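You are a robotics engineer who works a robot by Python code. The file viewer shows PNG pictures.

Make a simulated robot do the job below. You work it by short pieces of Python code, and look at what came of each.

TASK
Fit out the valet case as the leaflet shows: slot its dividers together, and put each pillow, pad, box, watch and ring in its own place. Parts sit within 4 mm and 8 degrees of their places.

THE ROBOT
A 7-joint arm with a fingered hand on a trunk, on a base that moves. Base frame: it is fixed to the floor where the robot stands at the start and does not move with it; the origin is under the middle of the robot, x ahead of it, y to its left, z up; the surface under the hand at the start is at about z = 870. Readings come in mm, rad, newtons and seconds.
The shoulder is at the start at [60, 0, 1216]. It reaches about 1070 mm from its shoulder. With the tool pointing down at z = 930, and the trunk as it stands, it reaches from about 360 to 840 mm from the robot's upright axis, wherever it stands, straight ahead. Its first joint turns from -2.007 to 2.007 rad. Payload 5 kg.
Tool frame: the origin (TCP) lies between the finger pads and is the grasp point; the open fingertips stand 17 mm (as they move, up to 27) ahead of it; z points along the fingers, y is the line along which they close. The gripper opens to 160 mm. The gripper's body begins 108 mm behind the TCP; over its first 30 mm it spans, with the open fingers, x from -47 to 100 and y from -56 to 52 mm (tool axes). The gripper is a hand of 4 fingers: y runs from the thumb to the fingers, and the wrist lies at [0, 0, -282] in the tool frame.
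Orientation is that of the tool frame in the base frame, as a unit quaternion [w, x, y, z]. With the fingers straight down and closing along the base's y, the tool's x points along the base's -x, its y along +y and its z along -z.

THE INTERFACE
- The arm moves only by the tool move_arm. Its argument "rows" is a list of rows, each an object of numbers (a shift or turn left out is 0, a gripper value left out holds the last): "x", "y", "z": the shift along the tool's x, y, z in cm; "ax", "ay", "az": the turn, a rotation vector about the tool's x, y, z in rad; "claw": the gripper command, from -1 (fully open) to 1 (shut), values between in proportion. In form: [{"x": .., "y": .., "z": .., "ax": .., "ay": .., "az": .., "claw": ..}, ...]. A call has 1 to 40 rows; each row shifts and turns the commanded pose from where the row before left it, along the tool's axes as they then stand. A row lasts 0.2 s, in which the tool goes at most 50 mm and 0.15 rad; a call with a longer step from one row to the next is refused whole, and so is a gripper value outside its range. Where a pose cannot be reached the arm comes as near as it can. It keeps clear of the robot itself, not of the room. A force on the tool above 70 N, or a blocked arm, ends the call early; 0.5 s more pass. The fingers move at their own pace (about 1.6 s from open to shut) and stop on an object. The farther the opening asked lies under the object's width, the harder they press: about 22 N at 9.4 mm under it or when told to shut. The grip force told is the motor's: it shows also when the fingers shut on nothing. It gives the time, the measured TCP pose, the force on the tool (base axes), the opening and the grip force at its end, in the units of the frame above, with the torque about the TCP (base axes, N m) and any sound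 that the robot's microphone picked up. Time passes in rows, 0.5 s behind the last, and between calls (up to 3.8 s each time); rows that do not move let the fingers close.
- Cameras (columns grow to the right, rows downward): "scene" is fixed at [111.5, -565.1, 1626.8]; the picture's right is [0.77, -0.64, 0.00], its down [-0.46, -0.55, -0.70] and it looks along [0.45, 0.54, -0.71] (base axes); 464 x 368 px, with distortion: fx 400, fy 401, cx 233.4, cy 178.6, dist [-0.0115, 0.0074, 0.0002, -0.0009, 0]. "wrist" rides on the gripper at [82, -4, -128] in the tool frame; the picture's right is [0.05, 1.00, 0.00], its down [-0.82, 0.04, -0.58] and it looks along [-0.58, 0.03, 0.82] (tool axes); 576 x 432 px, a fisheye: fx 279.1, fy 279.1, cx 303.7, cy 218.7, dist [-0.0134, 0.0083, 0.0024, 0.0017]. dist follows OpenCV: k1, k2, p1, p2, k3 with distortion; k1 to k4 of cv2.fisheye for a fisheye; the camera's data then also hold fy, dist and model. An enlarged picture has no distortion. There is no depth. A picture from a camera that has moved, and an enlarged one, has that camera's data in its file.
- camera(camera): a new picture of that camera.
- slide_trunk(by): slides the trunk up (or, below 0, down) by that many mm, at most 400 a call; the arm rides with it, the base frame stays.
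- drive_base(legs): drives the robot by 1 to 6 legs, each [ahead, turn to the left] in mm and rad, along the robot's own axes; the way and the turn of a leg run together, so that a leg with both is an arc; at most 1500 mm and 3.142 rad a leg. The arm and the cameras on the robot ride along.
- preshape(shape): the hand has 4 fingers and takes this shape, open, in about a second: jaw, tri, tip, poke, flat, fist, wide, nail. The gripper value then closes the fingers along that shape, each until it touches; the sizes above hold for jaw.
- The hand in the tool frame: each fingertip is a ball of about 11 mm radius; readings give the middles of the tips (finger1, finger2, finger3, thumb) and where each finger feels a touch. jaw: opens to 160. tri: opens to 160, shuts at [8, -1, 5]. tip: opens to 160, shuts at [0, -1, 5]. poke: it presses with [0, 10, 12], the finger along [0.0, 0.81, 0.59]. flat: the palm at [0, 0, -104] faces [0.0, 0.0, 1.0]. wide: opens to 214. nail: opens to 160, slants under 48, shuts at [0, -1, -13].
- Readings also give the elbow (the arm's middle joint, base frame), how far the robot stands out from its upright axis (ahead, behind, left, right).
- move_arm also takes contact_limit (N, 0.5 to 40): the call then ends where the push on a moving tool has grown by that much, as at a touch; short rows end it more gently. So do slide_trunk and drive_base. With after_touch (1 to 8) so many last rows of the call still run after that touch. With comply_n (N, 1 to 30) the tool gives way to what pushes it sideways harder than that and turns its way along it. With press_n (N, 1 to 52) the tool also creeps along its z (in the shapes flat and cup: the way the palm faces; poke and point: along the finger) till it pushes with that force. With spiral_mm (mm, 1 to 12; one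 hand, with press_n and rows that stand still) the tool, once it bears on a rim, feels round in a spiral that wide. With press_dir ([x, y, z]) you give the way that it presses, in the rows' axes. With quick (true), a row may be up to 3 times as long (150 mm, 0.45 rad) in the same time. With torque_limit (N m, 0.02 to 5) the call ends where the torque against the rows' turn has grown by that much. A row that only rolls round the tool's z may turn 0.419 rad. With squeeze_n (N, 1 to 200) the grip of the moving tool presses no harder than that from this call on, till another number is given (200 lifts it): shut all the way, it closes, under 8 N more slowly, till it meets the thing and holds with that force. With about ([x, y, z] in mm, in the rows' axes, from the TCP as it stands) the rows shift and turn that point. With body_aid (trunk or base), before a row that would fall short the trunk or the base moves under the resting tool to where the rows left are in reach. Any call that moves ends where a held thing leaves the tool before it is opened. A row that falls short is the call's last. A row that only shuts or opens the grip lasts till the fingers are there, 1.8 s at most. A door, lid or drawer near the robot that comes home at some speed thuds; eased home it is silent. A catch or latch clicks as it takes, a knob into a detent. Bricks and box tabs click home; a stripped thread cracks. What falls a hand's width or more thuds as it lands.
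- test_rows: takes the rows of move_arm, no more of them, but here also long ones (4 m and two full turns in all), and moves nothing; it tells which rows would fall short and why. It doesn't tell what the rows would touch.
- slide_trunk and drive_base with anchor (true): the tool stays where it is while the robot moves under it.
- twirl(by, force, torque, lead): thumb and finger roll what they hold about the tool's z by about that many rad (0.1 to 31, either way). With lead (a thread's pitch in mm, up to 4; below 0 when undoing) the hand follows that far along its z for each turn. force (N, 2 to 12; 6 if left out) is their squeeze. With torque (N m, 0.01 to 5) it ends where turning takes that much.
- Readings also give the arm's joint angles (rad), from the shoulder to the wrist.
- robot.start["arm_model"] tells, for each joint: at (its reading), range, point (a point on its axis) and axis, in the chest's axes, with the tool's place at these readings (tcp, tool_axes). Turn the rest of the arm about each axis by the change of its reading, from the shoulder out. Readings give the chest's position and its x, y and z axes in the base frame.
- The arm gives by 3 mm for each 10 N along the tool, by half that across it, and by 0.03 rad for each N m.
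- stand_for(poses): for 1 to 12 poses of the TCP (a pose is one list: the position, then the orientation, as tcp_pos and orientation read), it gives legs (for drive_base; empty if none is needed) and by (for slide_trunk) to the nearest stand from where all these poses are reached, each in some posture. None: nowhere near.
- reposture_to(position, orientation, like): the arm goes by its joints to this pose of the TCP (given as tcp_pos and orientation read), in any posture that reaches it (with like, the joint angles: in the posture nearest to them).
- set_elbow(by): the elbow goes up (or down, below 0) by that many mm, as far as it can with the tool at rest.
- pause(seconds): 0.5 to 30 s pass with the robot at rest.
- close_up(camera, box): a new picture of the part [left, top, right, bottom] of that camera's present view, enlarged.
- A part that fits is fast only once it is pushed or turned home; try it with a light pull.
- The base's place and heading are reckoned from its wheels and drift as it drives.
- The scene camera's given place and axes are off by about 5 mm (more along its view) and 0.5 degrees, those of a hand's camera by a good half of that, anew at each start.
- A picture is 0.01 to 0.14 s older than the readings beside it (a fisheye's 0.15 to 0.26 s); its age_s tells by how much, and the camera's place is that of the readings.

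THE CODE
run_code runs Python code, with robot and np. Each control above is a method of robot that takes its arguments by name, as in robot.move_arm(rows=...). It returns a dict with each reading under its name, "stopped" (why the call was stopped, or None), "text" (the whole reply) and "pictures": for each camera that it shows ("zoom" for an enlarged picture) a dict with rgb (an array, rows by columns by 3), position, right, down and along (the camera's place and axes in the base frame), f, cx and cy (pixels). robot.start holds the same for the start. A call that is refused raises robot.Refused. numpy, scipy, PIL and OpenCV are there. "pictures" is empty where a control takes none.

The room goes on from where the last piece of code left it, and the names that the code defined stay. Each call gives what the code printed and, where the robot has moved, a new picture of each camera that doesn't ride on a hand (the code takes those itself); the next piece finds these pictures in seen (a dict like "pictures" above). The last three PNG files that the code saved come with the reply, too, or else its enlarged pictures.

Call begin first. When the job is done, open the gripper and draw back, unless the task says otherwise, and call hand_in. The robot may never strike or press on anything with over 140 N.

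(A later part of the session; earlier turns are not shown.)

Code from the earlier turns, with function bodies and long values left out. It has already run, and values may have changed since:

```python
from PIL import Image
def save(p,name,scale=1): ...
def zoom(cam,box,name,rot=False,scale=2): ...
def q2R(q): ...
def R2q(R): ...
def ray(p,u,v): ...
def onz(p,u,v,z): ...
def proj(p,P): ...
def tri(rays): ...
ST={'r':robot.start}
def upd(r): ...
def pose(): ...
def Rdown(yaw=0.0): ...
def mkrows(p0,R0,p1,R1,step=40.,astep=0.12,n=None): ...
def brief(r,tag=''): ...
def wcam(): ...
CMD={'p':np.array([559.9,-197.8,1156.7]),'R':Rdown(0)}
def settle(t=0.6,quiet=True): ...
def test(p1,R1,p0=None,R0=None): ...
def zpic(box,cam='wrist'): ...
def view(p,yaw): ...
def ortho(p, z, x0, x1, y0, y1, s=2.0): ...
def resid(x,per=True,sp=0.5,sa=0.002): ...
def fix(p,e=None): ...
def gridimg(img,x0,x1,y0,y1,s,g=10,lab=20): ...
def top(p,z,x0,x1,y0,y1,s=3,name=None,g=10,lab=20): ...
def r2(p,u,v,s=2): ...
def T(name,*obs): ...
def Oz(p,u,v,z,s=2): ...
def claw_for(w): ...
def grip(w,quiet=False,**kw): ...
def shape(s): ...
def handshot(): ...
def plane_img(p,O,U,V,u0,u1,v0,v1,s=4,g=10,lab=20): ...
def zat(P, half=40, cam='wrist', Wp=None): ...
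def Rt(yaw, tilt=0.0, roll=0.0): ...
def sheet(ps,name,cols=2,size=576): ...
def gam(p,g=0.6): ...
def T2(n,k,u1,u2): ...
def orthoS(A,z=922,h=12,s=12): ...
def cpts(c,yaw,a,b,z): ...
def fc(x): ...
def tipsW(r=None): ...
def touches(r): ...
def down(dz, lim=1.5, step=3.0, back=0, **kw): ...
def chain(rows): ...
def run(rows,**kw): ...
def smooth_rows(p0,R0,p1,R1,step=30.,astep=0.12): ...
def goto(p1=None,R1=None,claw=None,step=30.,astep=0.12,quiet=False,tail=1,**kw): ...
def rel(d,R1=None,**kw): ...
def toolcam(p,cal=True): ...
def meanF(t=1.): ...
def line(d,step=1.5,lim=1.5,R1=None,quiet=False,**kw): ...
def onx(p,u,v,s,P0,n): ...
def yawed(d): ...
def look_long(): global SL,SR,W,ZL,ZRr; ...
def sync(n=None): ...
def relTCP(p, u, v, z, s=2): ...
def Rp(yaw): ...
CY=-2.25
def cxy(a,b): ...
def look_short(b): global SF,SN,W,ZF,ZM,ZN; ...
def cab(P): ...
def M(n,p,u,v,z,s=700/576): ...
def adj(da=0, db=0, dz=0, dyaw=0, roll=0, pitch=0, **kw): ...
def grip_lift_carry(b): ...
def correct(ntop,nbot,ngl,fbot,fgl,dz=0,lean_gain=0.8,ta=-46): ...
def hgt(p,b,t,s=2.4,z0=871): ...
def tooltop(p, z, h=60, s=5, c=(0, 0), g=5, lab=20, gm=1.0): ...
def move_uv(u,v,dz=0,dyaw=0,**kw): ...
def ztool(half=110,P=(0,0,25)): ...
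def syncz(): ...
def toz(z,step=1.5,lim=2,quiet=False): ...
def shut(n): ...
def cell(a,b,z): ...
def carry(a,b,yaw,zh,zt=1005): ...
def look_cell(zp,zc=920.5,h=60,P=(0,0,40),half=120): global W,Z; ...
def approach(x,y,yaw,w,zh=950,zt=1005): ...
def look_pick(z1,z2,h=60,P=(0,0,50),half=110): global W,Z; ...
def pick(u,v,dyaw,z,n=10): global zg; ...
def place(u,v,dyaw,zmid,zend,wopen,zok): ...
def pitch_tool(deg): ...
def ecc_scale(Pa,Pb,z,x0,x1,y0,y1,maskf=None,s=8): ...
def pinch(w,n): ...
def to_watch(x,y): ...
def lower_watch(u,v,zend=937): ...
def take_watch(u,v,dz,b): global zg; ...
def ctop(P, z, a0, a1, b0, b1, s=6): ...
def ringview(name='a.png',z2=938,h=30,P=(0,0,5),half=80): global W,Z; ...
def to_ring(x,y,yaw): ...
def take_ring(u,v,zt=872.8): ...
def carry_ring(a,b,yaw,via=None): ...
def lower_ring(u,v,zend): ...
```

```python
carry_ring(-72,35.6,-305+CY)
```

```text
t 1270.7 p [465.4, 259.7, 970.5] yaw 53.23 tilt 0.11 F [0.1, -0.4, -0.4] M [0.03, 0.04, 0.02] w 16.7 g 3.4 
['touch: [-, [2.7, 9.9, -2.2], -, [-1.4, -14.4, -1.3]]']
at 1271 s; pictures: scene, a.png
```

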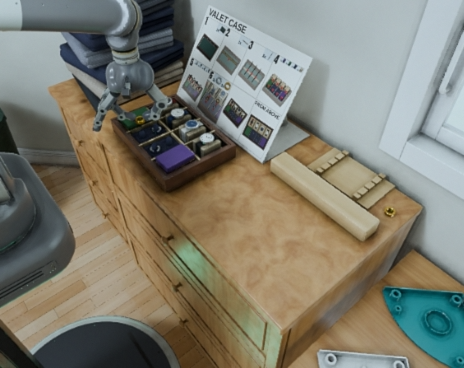

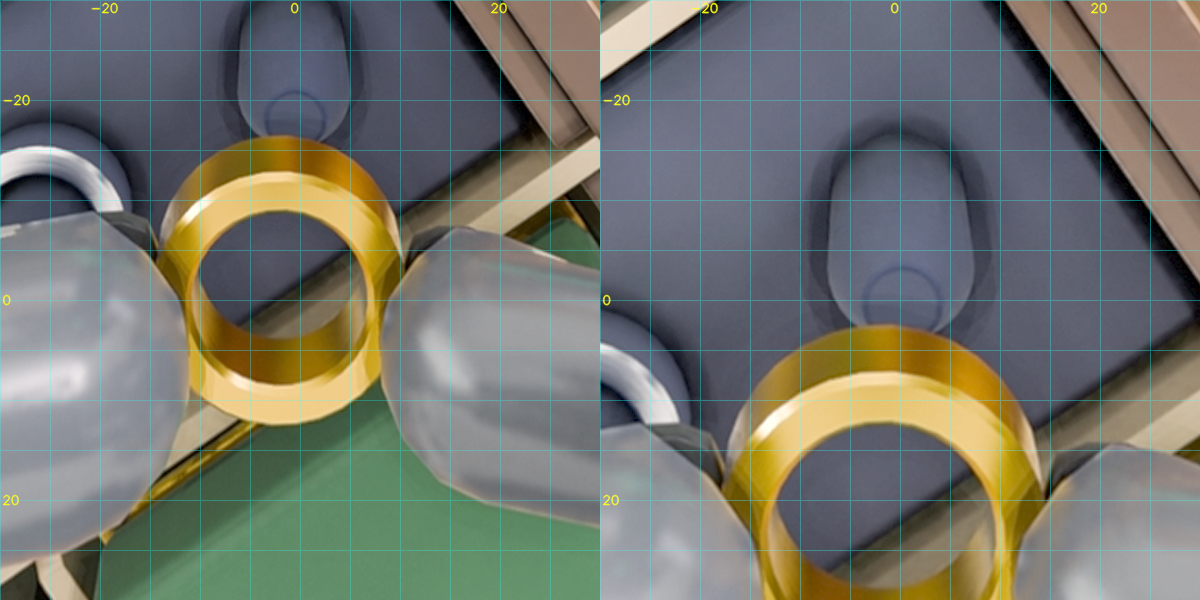

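```python
lower_ring(2.1,0.7,930)
```

```text
t 1274.3 p [463.4, 262.3, 946.0] yaw 53.23 tilt 0.11 F [0.2, -0.2, 0.1] M [-0.02, 0.0, 0.03] w 16.7 g 4.0 
   ['touch: [-, [2.0, 9.9, -2.8], -, [-0.9, -14.8, -1.7]]']
 t 1279.4 p [463.9, 262.7, 929.5] yaw 53.23 tilt 0.11 F [-0.3, 0.4, 0.0] M [-0.02, 0.02, -0.01] w 15.8 g 4.1 
   ['touch: [-, [1.6, 10.2, -2.7], -, [-1.3, -15.1, -1.6]]']
at 1279 s; pictures: scene, a.png
```

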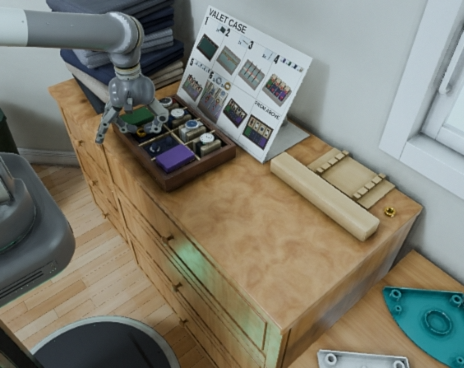

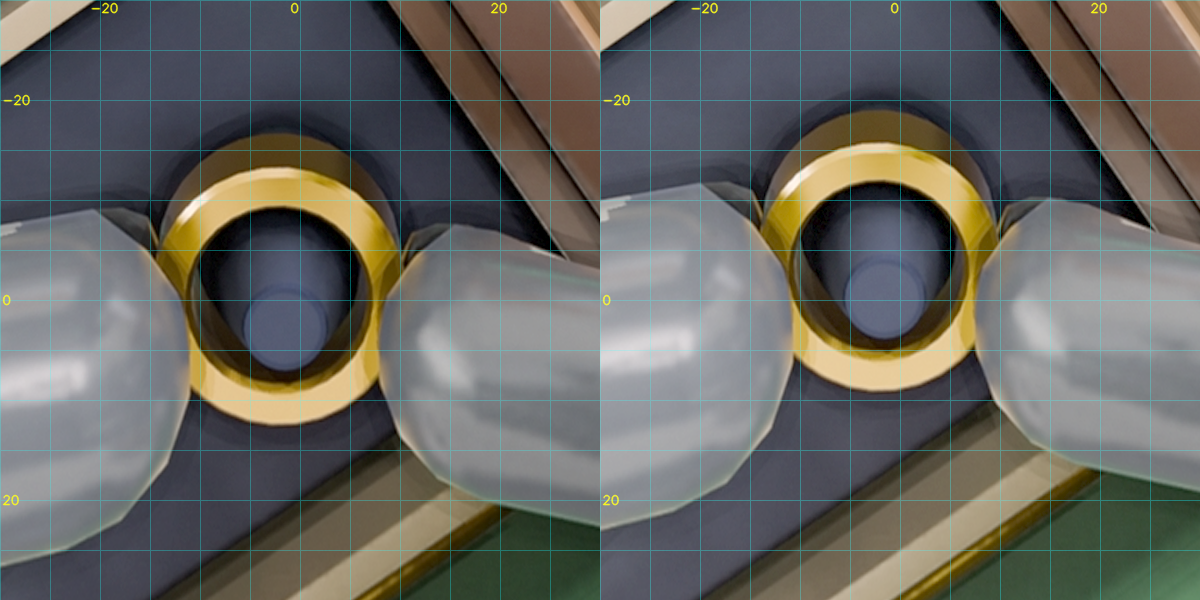

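```python
r=line([0,0,-2],0.7,1.1)
r=grip(25)
r=line([0,0,35],step=4,lim=3); settle(0.5)
ringview('b.png',921.5,P=(0,0,40),h=40,half=100)
goto([*CMD['p'][:2],1000],step=15,quiet=True)
goto([560,-100,1020],Rdown(-240),quiet=True)
goto([700,-290,1010],Rdown(-200),quiet=True); r=settle(1,False)
print(r['text'])
W=wcam(); Z=zat([806,-325,875],half=150,Wp=W)
top(Z,875,660,920,-440,-200,4,'a.png')
for dx,dy in [(30,0),(45,0),(60,0),(20,-100),(35,-90),(0,-150)]:
    print((dx,dy), round(np.hypot(806-dx,325+dy)),end=' '); test([806-dx,-325.4-dy,873],Rdown(-235))
```

```text
t 1280.4 p [463.8, 262.3, 925.8] yaw 53.23 tilt 0.11 F [0.0, 0.7, 0.9] M [-0.04, 0.02, 0.0] w 15.8 g 4.1 
   ['touch: [-, [1.8, 10.0, -2.6], -, [-0.7, -14.9, -2.3]]']
 t 1281.9 p [463.8, 262.4, 925.9] yaw 53.23 tilt 0.11 F [-0.3, 0.0, -0.2] M [-0.02, -0.01, -0.02] w 24.2 g 0.0 
   tips [[29.9, 122.7, -13.8], [-0.3, 22.8, -12.6], [-29.9, 124.1, -14.8], [0.2, -25.6, -13.9]] []
 t 1284.1 p [463.4, 263.2, 961.7] yaw 53.13 tilt 0.11 F [0.1, 0.0, 0.1] M [-0.01, 0.0, -0.01] w 24.2 g 0.0 
   []
 t 1294.1 p [704.4, -288.9, 1010.9] yaw 160.55 tilt 0.16 F [0.3, 0.5, 0.4] M [-0.01, -0.02, -0.01] w 24.2 g 0.1 
clock: 1294.1
tcp_pos: [704.4, -288.9, 1010.9]
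orientation: [0.001, 0.986, -0.169, 0.001]
wrist_force: [0.3, 0.5, 0.4]
mean force: [0.1, 0.01, 0.18]
moment: [-0.01, -0.02, -0.01]
width: 24.2
grasp_force: 0.1
shape: nail
fingertips: [[30.3, 121.9, -12.8], [-0.3, 22.8, -12.6], [-29.5, 124.2, -15.1], [0.2, -25.6, -13.9]]
joint angles: [-0.005, 1.089, -0.911, 1.082, 0.354, 1.553, 0.651]
elbow: [415.6, -28.7, 1369.9]
trunk travel left (down, up): [-821.0, 169.0]
robot x, y, heading: [1.6, 2.1, -0.002]
stands out: [809.0, 302.0, 345.0, 431.0]
chest position: [-0.3, -0.8, 1211.5]
chest axes: [[1.0, 0.0, -0.0001], [0.0, 1.0, 0.0], [0.0001, 0.0, 1.0]]
(30, 0) 841 would fall short: row 5 (row 5: the arm is stretched; short by 11.0 mm and 0.035 rad; no clear posture reaches the last pose from here; it does with the base 100.0 mm ahead and 0.0 to the left; it does with the tool turned by [-0.035, -0.262, 0.0] rad about the base axes; with body_aid the robot looks for a place from which the rows are in reach)
fingertips at the last pose, as now bent (base frame): [[698.0, -419.0, 887.0], [761.0, -337.0, 886.0], [661.0, -372.0, 889.0], [801.0, -309.0, 888.0]]
(45, 0) 827 every row is in reach
fingertips at the last pose, as now bent (base frame): [[683.0, -419.0, 887.0], [747.0, -337.0, 886.0], [646.0, -372.0, 889.0], [786.0, -309.0, 888.0]]
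(60, 0) 814 every row is in reach
fingertips at the last pose, as now bent (base frame): [[668.0, -419.0, 887.0], [732.0, -337.0, 886.0], [631.0, -372.0, 889.0], [771.0, -309.0, 888.0]]
(20, -100) 818 every row is in reach
fingertips at the last pose, as now bent (base frame): [[707.0, -319.0, 887.0], [771.0, -237.0, 886.0], [670.0, -271.0, 889.0], [810.0, -209.0, 888.0]]
(35, -90) 806 every row is in reach
fingertips at the last pose, as now bent (base frame): [[693.0, -329.0, 887.0], [756.0, -247.0, 886.0], [655.0, -281.0, 889.0], [795.0, -219.0, 888.0]]
(0, -150) 825 every row is in reach
fingertips at the last pose, as now bent (base frame): [[727.0, -268.0, 887.0], [790.0, -187.0, 886.0], [690.0, -221.0, 889.0], [829.0, -159.0, 888.0]]
at 1294 s; pictures: scene, b.png, a.png
```

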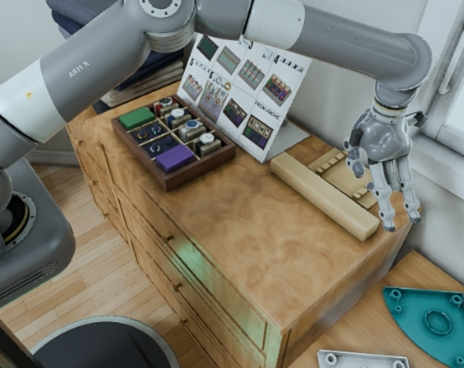

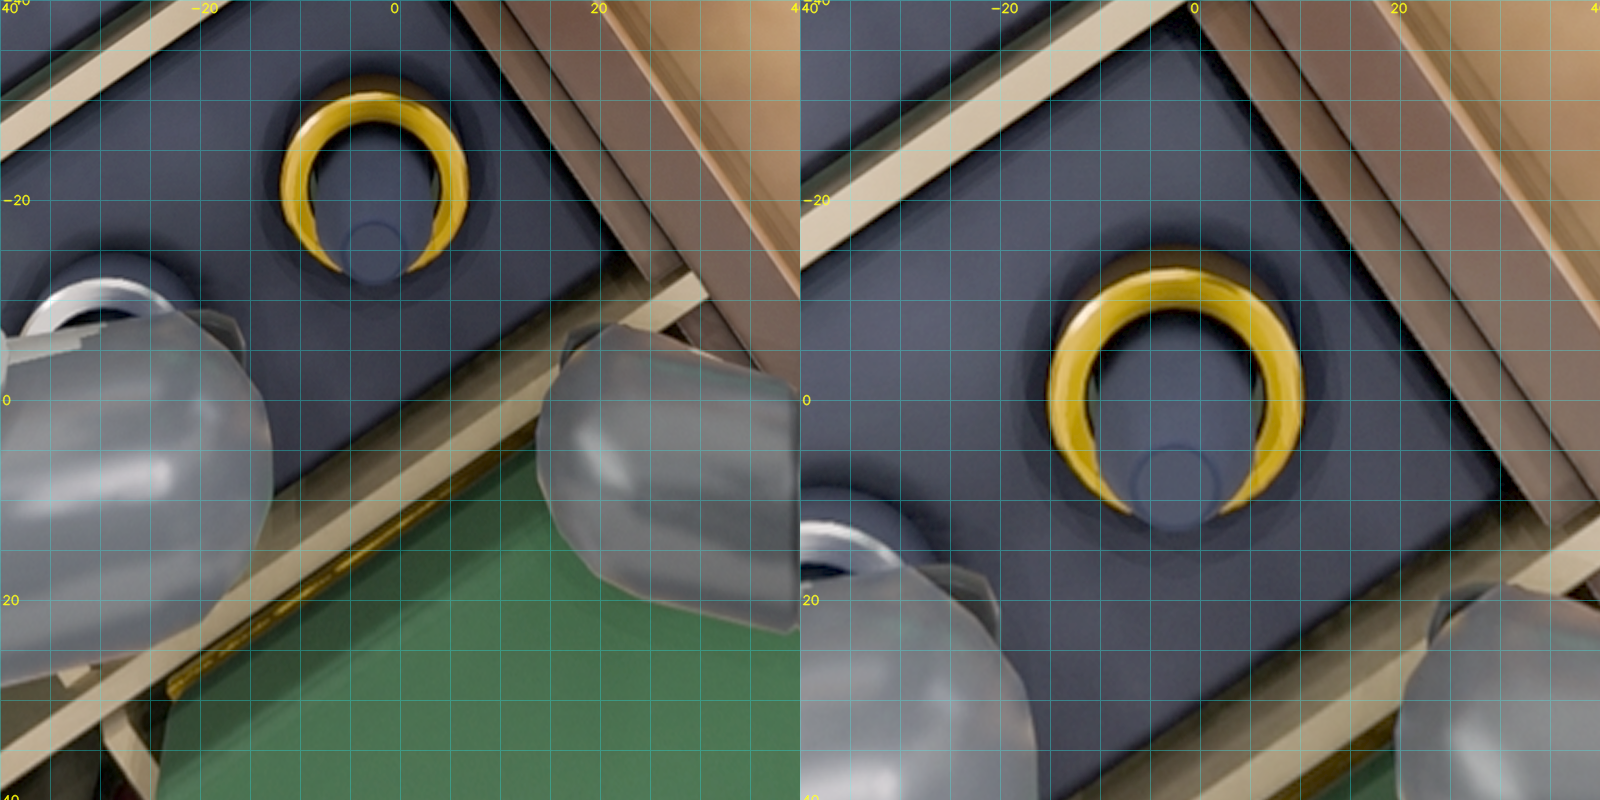

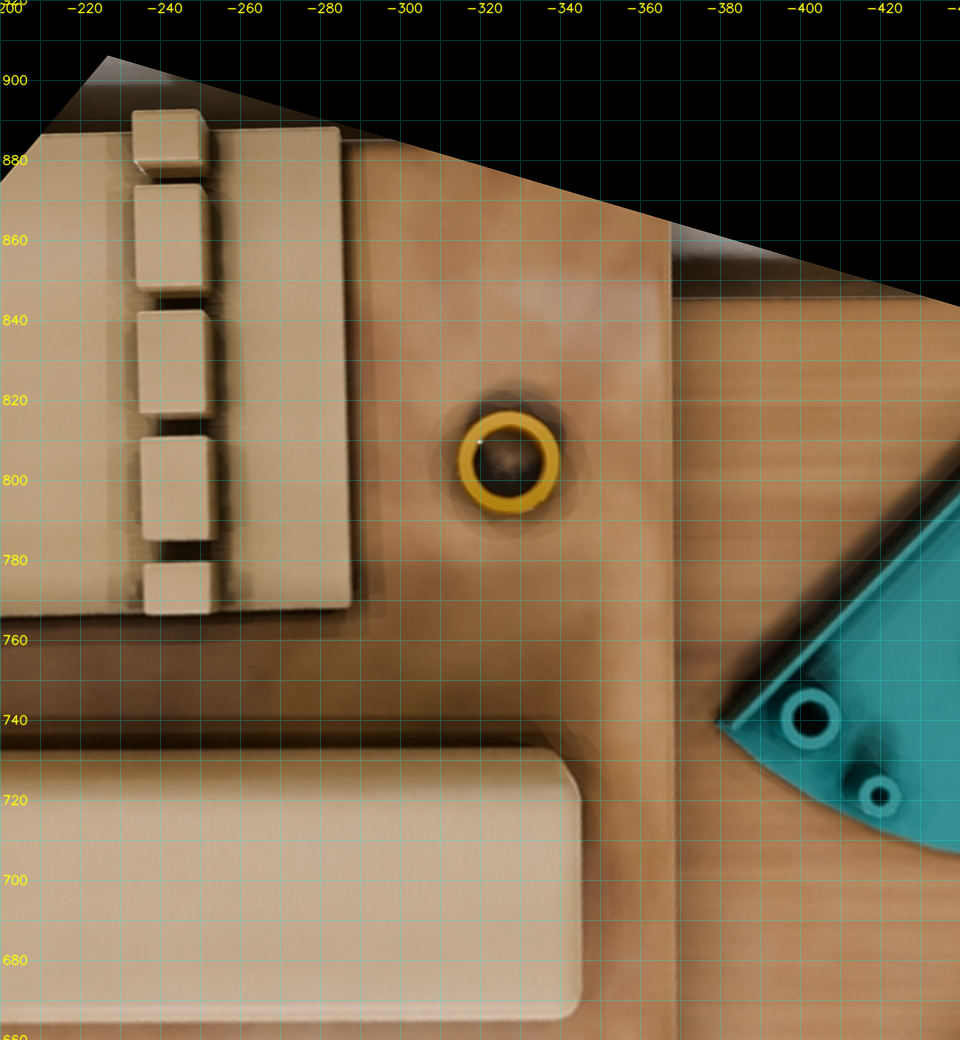

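```python
goto([680,-290,1010],Rdown(-239),claw=claw_for(35),quiet=True); r0=settle(0.6,False)
r=upd(robot.drive_base(legs=[[52,0]])); brief(r)
print([l for l in r['text'].split('\n') if 'robot x' in l or 'stop' in l.lower() or 'sound' in l.lower()])
r=settle(0.6,False)
CMD['p']=np.array(r['tcp_pos']); print(CMD['p'])
test([804.5,-327,873],Rdown(-239))
```

```text
t 1296.9 p [684.0, -288.8, 1011.5] yaw 121.33 tilt 0.11 F [0.7, -0.3, -0.3] M [0.03, 0.03, -0.04] w 31.7 g 0.2 
 t 1298.2 p [736.3, -290.9, 1010.8] yaw 121.33 tilt 0.00 F [-0.4, -0.5, 0.9] M [-0.02, -0.01, 0.01] w 31.7 g 0.0 
['robot x, y, heading: [52.9, -1.8, -0.003]']
 t 1298.8 p [736.7, -290.7, 1010.6] yaw 121.33 tilt 0.00 F [-0.2, -0.1, 0.0] M [0.0, 0.0, 0.0] w 31.7 g 0.1 
[ 736.7 -290.7 1010.6]
every row is in reach
fingertips at the last pose, as now bent (base frame): [[716.0, -415.0, 886.0], [780.0, -341.0, 885.0], [682.0, -366.0, 888.0], [830.0, -311.0, 887.0]]
at 1299 s; pictures: scene
```

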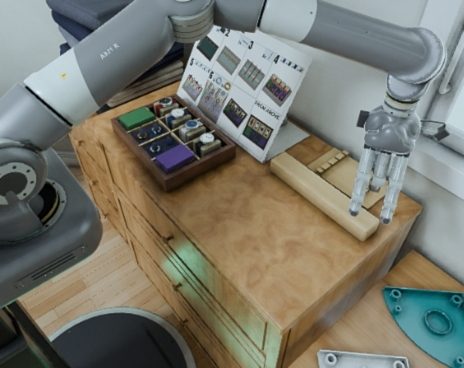

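```python
r=goto([790,-327,960],step=10,contact_limit=3); assert not r['stopped']
r=goto([804,-327,925],step=8,contact_limit=3); assert not r['stopped']
settle(0.6,False)
look_pick(877.5,912,h=45,P=(0,0,45),half=100); Image.open('a.png').save('b.png')
r=toz(895,2,2); assert not r['stopped']
settle(0.5,False)
look_pick(877.5,870,h=60,P=(0,0,15),half=140)
```

```text
t 1303.0 p [789.7, -326.0, 959.8] yaw 121.33 tilt 0.00 F [0.3, 0.4, -0.3] M [-0.01, 0.0, -0.01] w 31.7 g 0.0 
 t 1305.2 p [804.2, -326.6, 924.3] yaw 121.33 tilt 0.00 F [-0.5, -1.3, -0.3] M [-0.02, -0.03, 0.02] w 31.7 g 0.1 
 t 1305.8 p [804.4, -326.2, 924.6] yaw 121.33 tilt 0.00 F [0.2, 0.1, 0.4] M [0.02, -0.02, -0.03] w 31.7 g 0.0 
 t 1309.3 p [803.7, -326.1, 895.1] yaw 121.33 tilt 0.00 F [0.2, -0.6, 0.5] M [0.0, -0.03, 0.0] w 31.7 g 0.0 
   []
 t 1309.8 p [803.8, -326.2, 894.8] yaw 121.33 tilt 0.00 F [-0.7, 0.9, 0.0] M [-0.02, -0.02, -0.01] w 31.7 g 0.1
at 1310 s; pictures: scene, b.png, a.png
```

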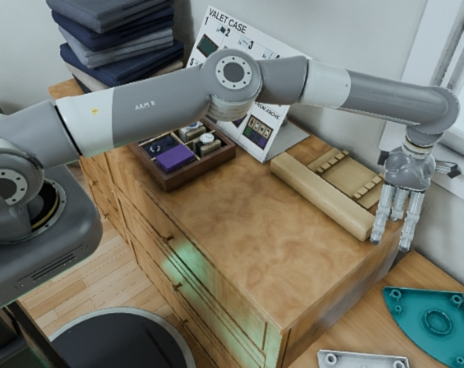

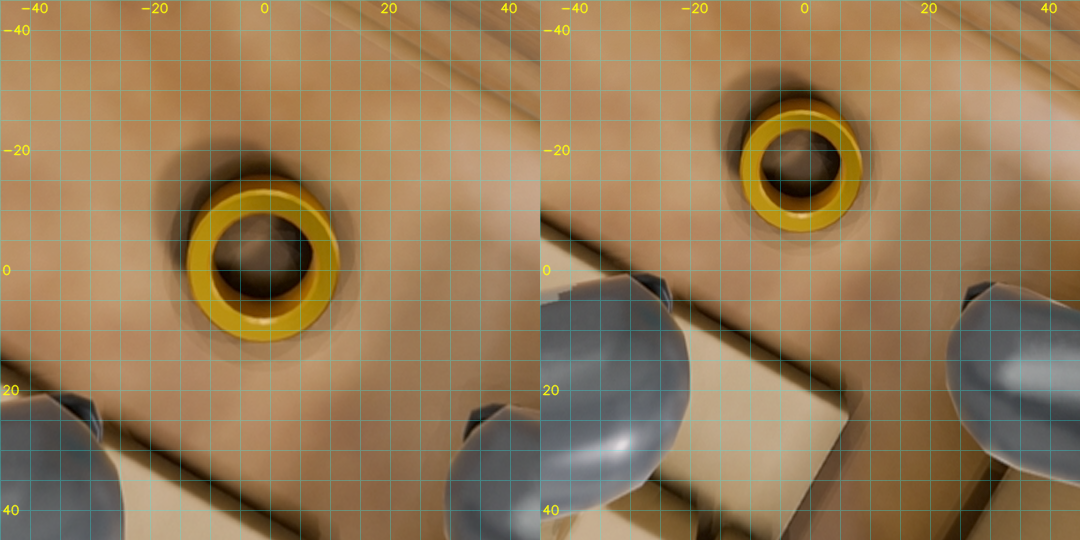

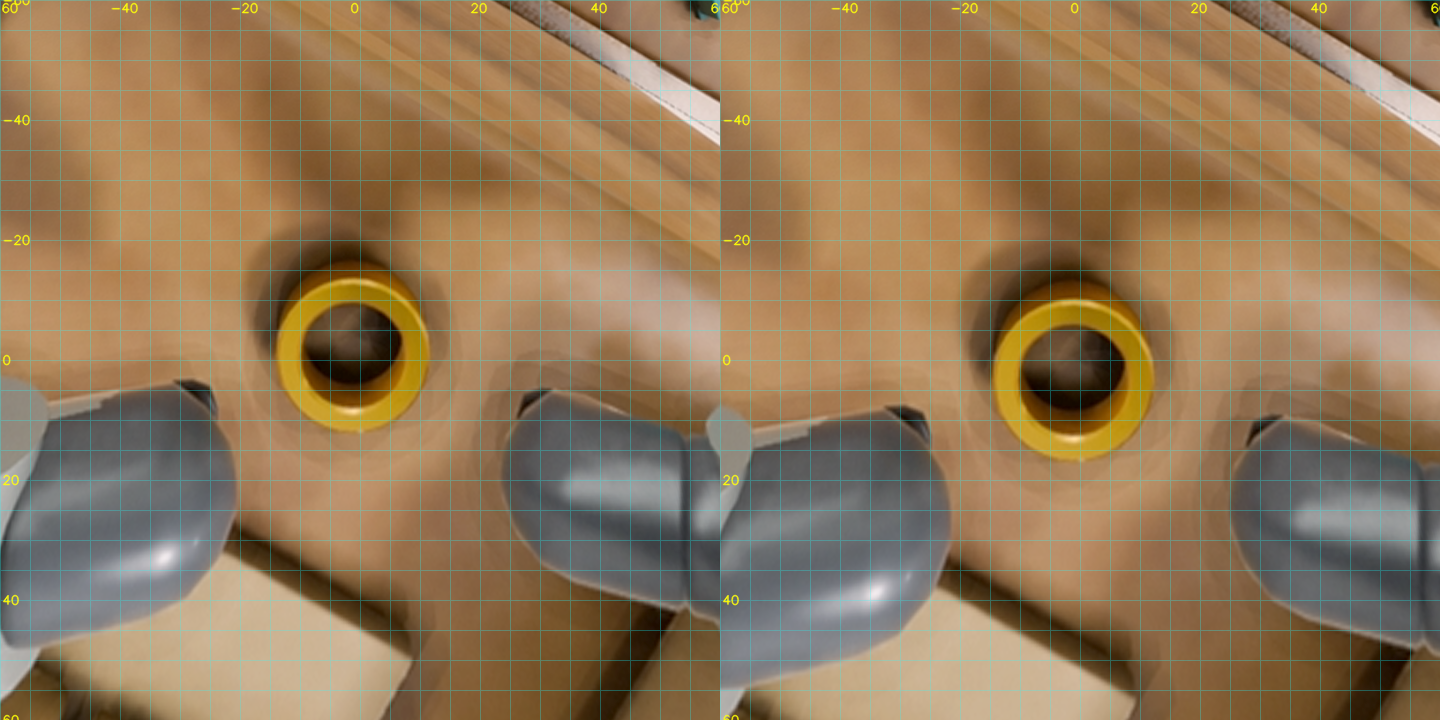

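```python
move_uv(0,-1.2,-5,-1.0,quiet=True)
r=line([0,0,880-ST['r']['tcp_pos'][2]],1.5,1.5)
if not r['stopped']: r=line([0,0,873.3-ST['r']['tcp_pos'][2]],0.7,1.2)
settle(0.5,False)
look_pick(877.5,870,h=70,P=(0,0,0),half=170)
```

```text
t 1312.5 p [805.7, -327.4, 878.7] yaw 120.67 tilt 0.16 F [0.5, -0.4, 0.8] M [0.03, 0.03, -0.01] w 31.7 g 0.0 
   []
 t 1314.2 p [805.4, -326.4, 875.0] yaw 120.67 tilt 0.16 F [0.0, 0.3, -0.4] M [0.01, -0.01, 0.0] w 31.7 g 0.0 
   []
 t 1314.8 p [805.4, -326.4, 874.8] yaw 120.67 tilt 0.16 F [0.5, -0.6, -0.4] M [0.0, 0.01, -0.06] w 31.7 g 0.1
at 1315 s; pictures: scene, a.png
```

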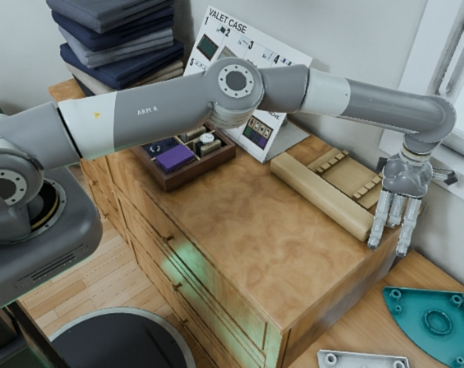

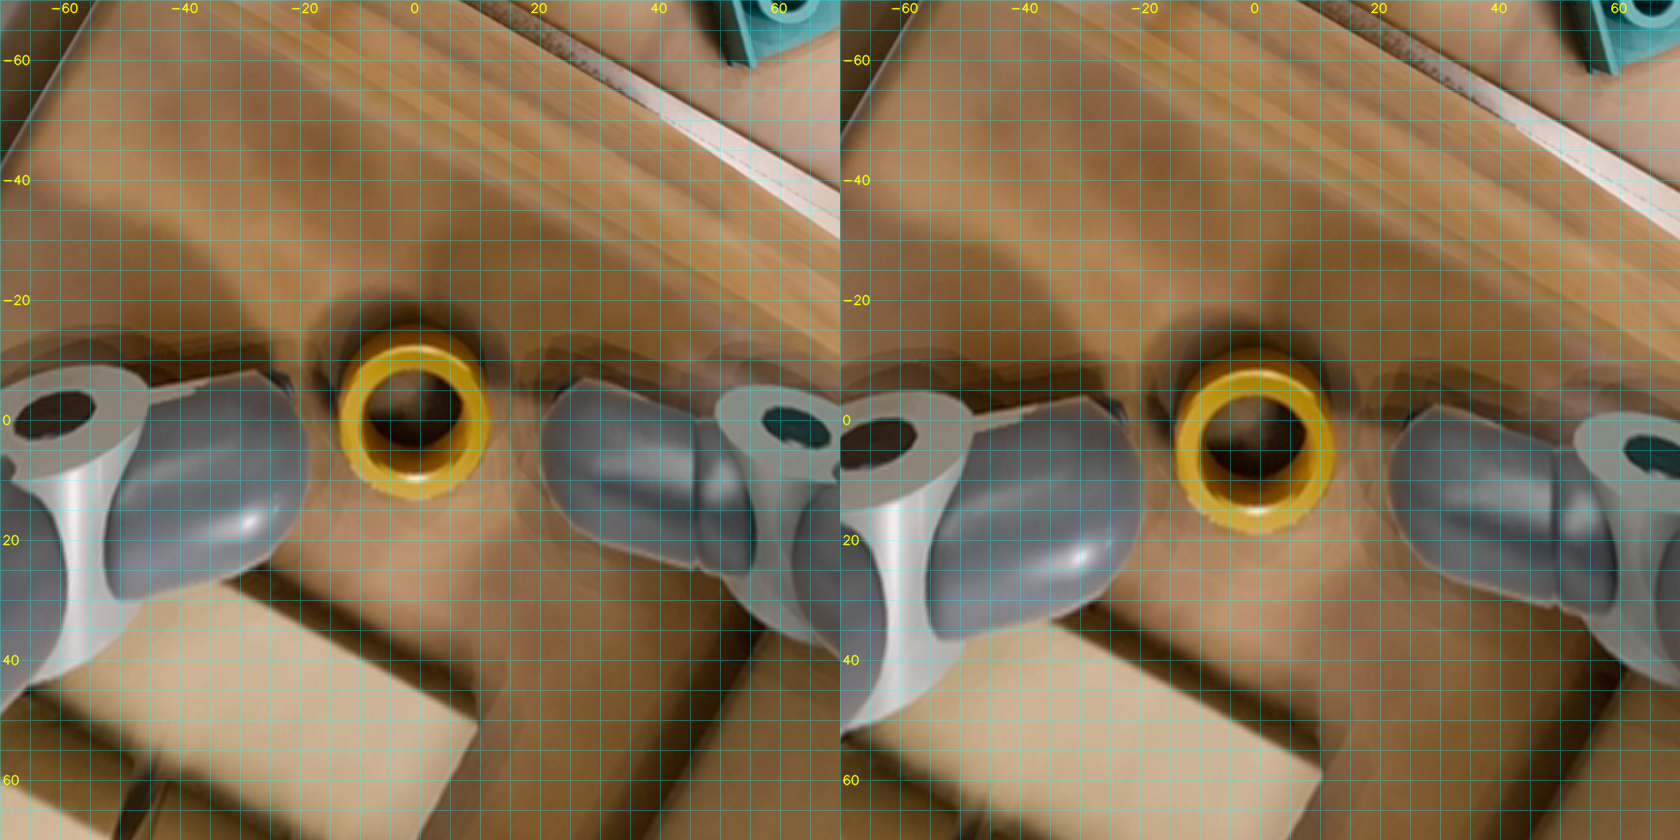

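```python
take_ring(0,0.2)
```

```text
t 1315.9 p [804.8, -326.1, 872.2] yaw 120.67 tilt 0.16 F [0.1, 0.4, -0.1] M [0.01, 0.01, 0.01] w 31.7 g 0.1 
 t 1317.7 p [803.0, -326.9, 872.7] yaw 120.77 tilt 0.32 F [-1.3, -2.2, 2.5] M [-0.07, 0.28, 0.14] w 18.1 g 3.9 
['touch: [-, [2.2, 10.4, -2.8], [-30.8, 112.4, 3.4], [-1.8, -13.4, -3.4]]'] [[29.8, 112.7, -4.8], [0.5, 18.2, -12.7], [-29.6, 112.1, -5.6], [0.3, -22.2, -14.3]]
 t 1319.0 p [805.6, -328.5, 884.5] yaw 120.51 tilt 0.11 F [-0.1, -0.2, -0.6] M [0.01, -0.01, -0.02] w 18.1 g 4.0 
 t 1319.6 p [805.4, -328.9, 884.4] yaw 120.51 tilt 0.11 F [-0.4, 1.0, -0.5] M [-0.01, -0.02, -0.01] w 18.1 g 4.0 
['touch: [-, [2.1, 11.3, -3.0], -, [-1.9, -14.4, -2.3]]']
at 1320 s; pictures: scene, a.png
```

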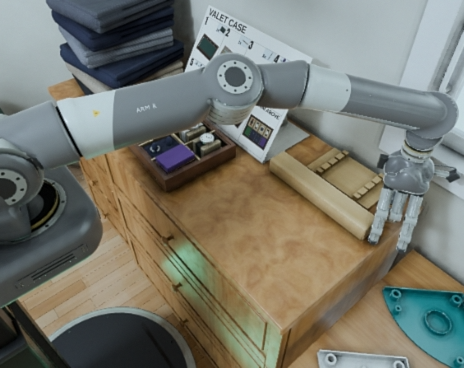

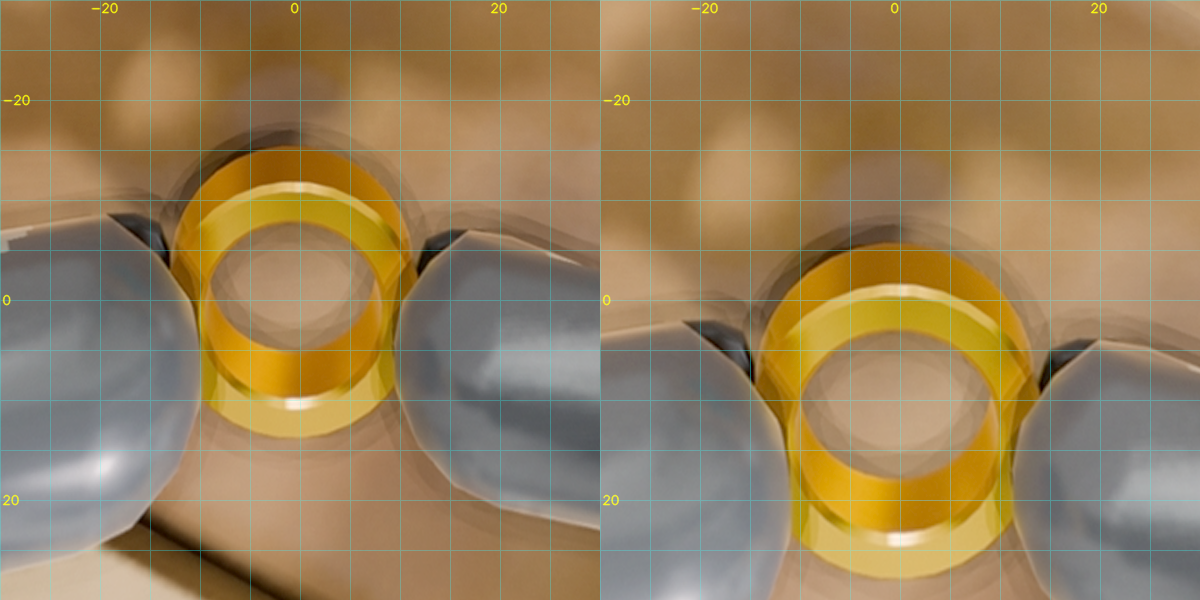

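```python
r=goto([800,-327,945],step=12,contact_limit=4,quiet=True); assert not r['stopped']
goto([740,-290,985],step=20,quiet=True,tail=0)
goto([600,-50,985],Rdown(-275),step=25,quiet=True,tail=0)
goto(cell(-28.5,-35.6,985),Rdown(-309+CY),step=25,quiet=True); r=settle(0.5); CMD['p']=np.array(r['tcp_pos'])
goto(cell(-28.5,-35.6,970),step=8,contact_limit=2,quiet=True); settle(0.6,False); print(touches(ST['r']))
ringview('a.png',938,P=(0,0,15))
```

```text
t 1334.6 p [506.0, 187.8, 970.3] yaw 49.18 tilt 0.16 F [-0.3, 0.1, 0.7] M [-0.02, -0.01, 0.01] w 16.6 g 3.8 
['touch: [-, [1.1, 11.4, -1.9], -, [-1.0, -14.3, -2.1]]']
at 1335 s; pictures: scene, a.png
```

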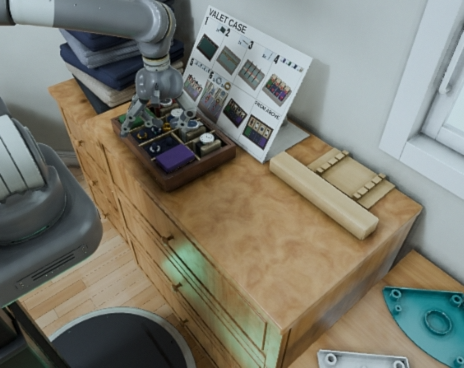

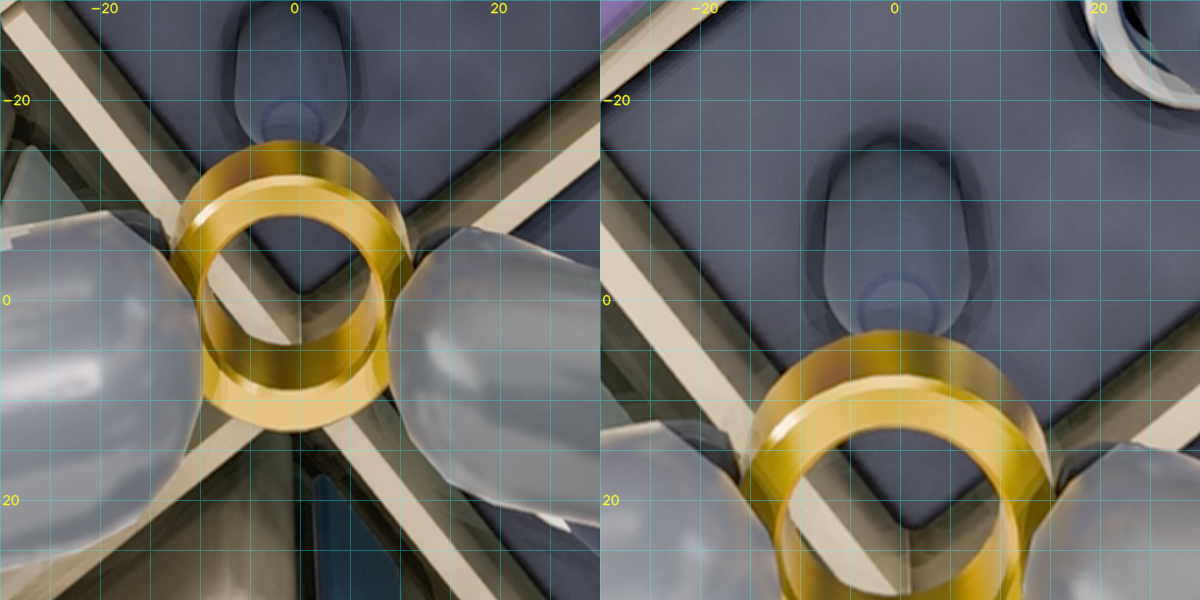

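```python
lower_ring(0.4,0.6,936)
```

```text
t 1338.1 p [505.9, 189.0, 945.2] yaw 49.18 tilt 0.16 F [1.2, 0.2, -0.3] M [0.04, 0.01, 0.0] w 16.1 g 4.2 
   ['touch: [-, [1.2, 10.9, -2.0], -, [-1.0, -13.6, -1.4]]']
 t 1341.2 p [505.7, 188.7, 934.4] yaw 49.18 tilt 0.16 F [0.1, 0.0, -0.4] M [0.0, -0.02, 0.0] w 16.1 g 3.7 
   ['touch: [-, [2.0, 11.0, -2.1], -, [-0.8, -14.2, -1.4]]']
at 1341 s; pictures: scene, a.png
```

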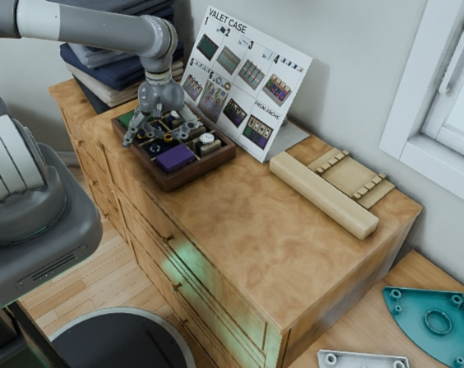

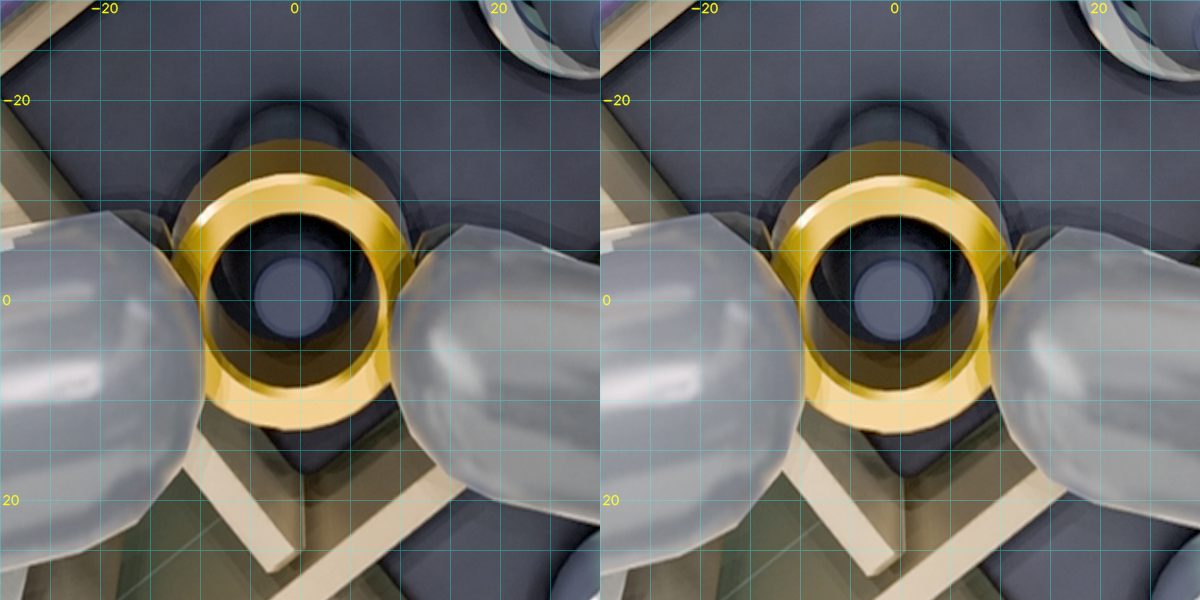

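```python
r=grip(24)
r=line([0,0,35],step=4,lim=3); settle(0.5)
ringview('b.png',921.5,P=(0,0,40),h=40,half=100)
goto([*CMD['p'][:2],1005],step=15,quiet=True)
goto(cell(-30,-60,1005),Rdown(-245),quiet=True)
r=upd(robot.drive_base(legs=[[-52,0]])); brief(r); r=settle(0.6); CMD['p']=np.array(r['tcp_pos'])
print([l for l in r['text'].split('\n') if 'robot x' in l])
goto(cell(-82-48.5,-106.8,1000),Rdown(-180+CY),claw=claw_for(40),quiet=True); settle(1,False)
W=wcam(); Z=zat(cell(-48.5,-106.8,930),half=140,Wp=W)
Image.fromarray(np.hstack([ctop(Z,933.5,-115,15,-160,-55),ctop(Z,920.5,-115,15,-160,-55)])).save('a.png')
```

```text
t 1342.7 p [505.7, 188.7, 934.5] yaw 49.18 tilt 0.16 F [-0.1, 0.0, 0.8] M [-0.02, 0.01, -0.02] w 23.4 g 0.1 
   tips [[29.6, 125.0, -15.0], [-0.5, 22.2, -10.8], [-30.2, 123.4, -14.4], [-0.3, -24.7, -13.9]] []
 t 1345.0 p [506.2, 188.2, 970.6] yaw 49.18 tilt 0.16 F [0.0, -0.9, -0.4] M [-0.04, 0.02, 0.01] w 23.5 g 0.1 
   []
 t 1350.9 p [454.0, 162.8, 1004.1] yaw 115.58 tilt 0.11 F [-0.1, 0.6, 0.1] M [-0.01, 0.06, -0.02] w 23.5 g 0.0 
['robot x, y, heading: [2.1, -2.8, -0.002]']
 t 1355.5 p [403.5, 120.2, 997.9] yaw 178.17 tilt 0.16 F [0.0, -0.3, 0.4] M [0.0, 0.02, 0.02] w 36.7 g 0.1
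at 1356 s; pictures: scene, b.png, a.png
```

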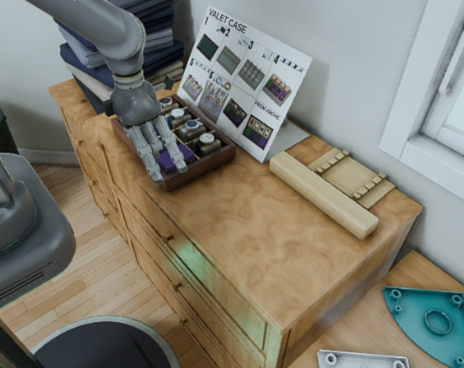

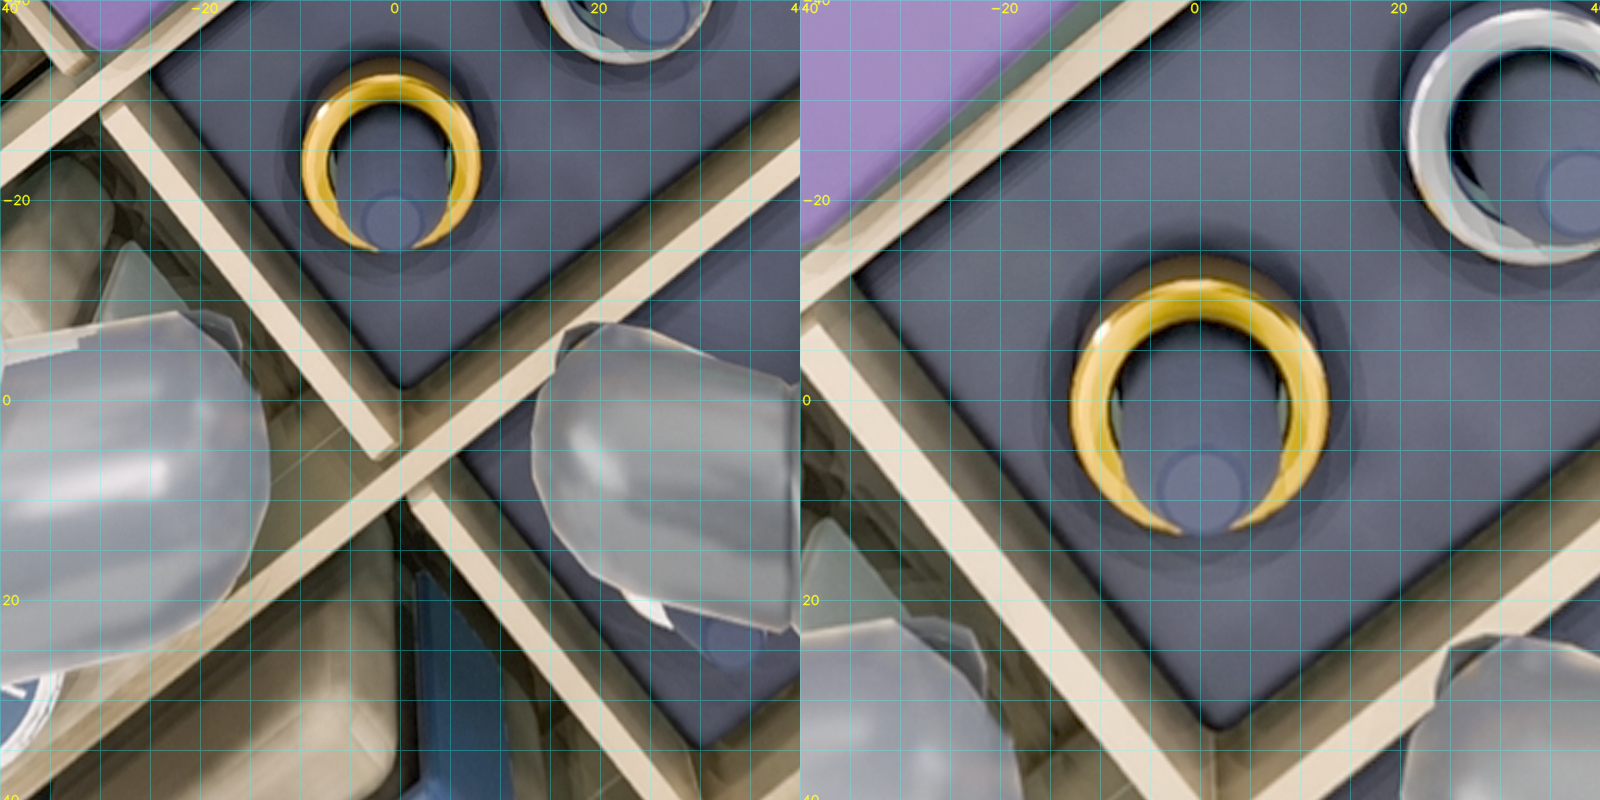

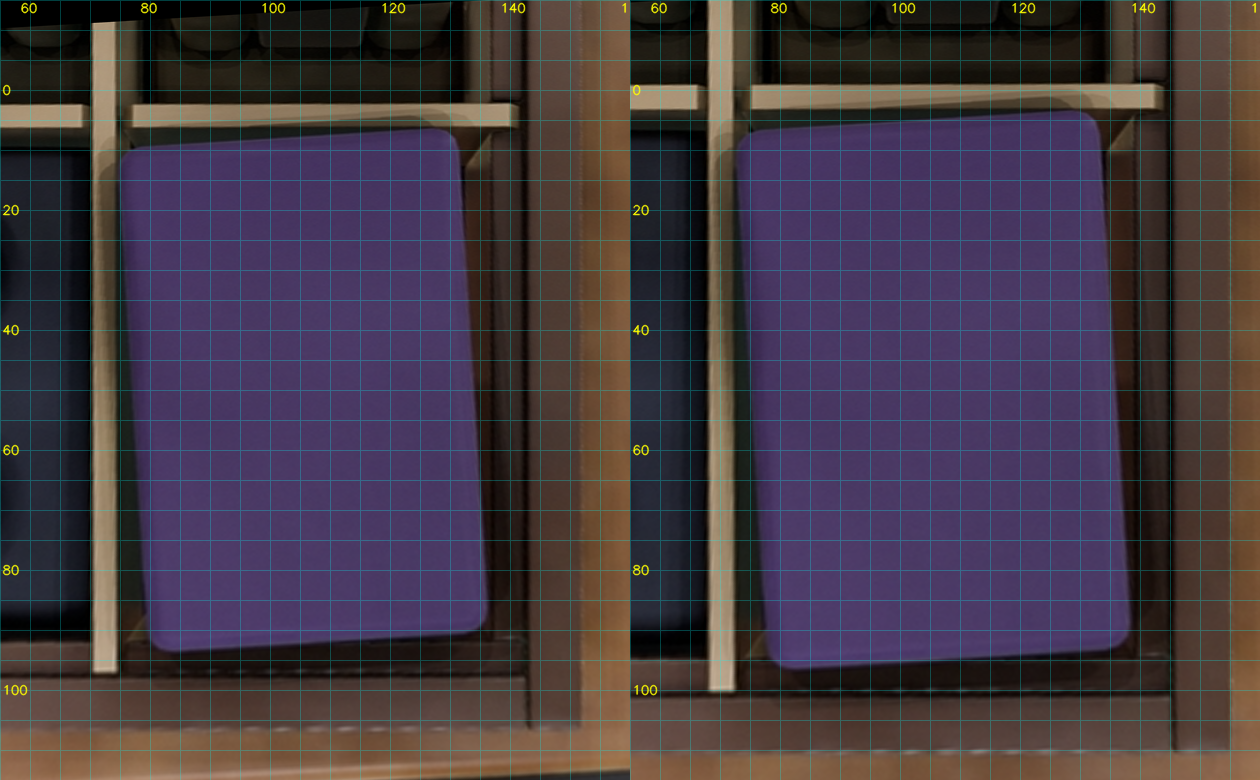

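```python
shape('tip')
goto(cell(-94.5,-156,990),Rdown(-270+CY),claw=claw_for(4),quiet=True); r=settle(1.5); CMD['p']=np.array(r['tcp_pos'])
goto(cell(-94.5,-156,955),step=10,contact_limit=2,quiet=True)
r=line([0,0,941.8-ST['r']['tcp_pos'][2]],1,1.3); settle(0.5,False); print(cab(tipsW()[3]))
W=wcam(); Z=ztool(170,(-10,-20,8))
Image.fromarray(np.hstack([tooltop(Z,933.5,70,6,c=(-35,25),gm=.7),tooltop(Z,920.5,70,6,c=(-35,25),gm=.7)])).save('a.png')
```

```text
t 1367.3 p [435.4, 71.4, 942.0] yaw 88.38 tilt 0.11 F [0.3, 0.1, -0.2] M [-0.03, 0.01, -0.03] w 4.8 g 0.0 
   []
 t 1367.8 p [435.3, 71.3, 942.0] yaw 88.38 tilt 0.11 F [0.0, -0.8, 0.6] M [0.0, -0.02, 0.02] w 4.8 g 0.0 
[ -80.9  -154.91  937.38]
at 1368 s; pictures: scene, a.png
```

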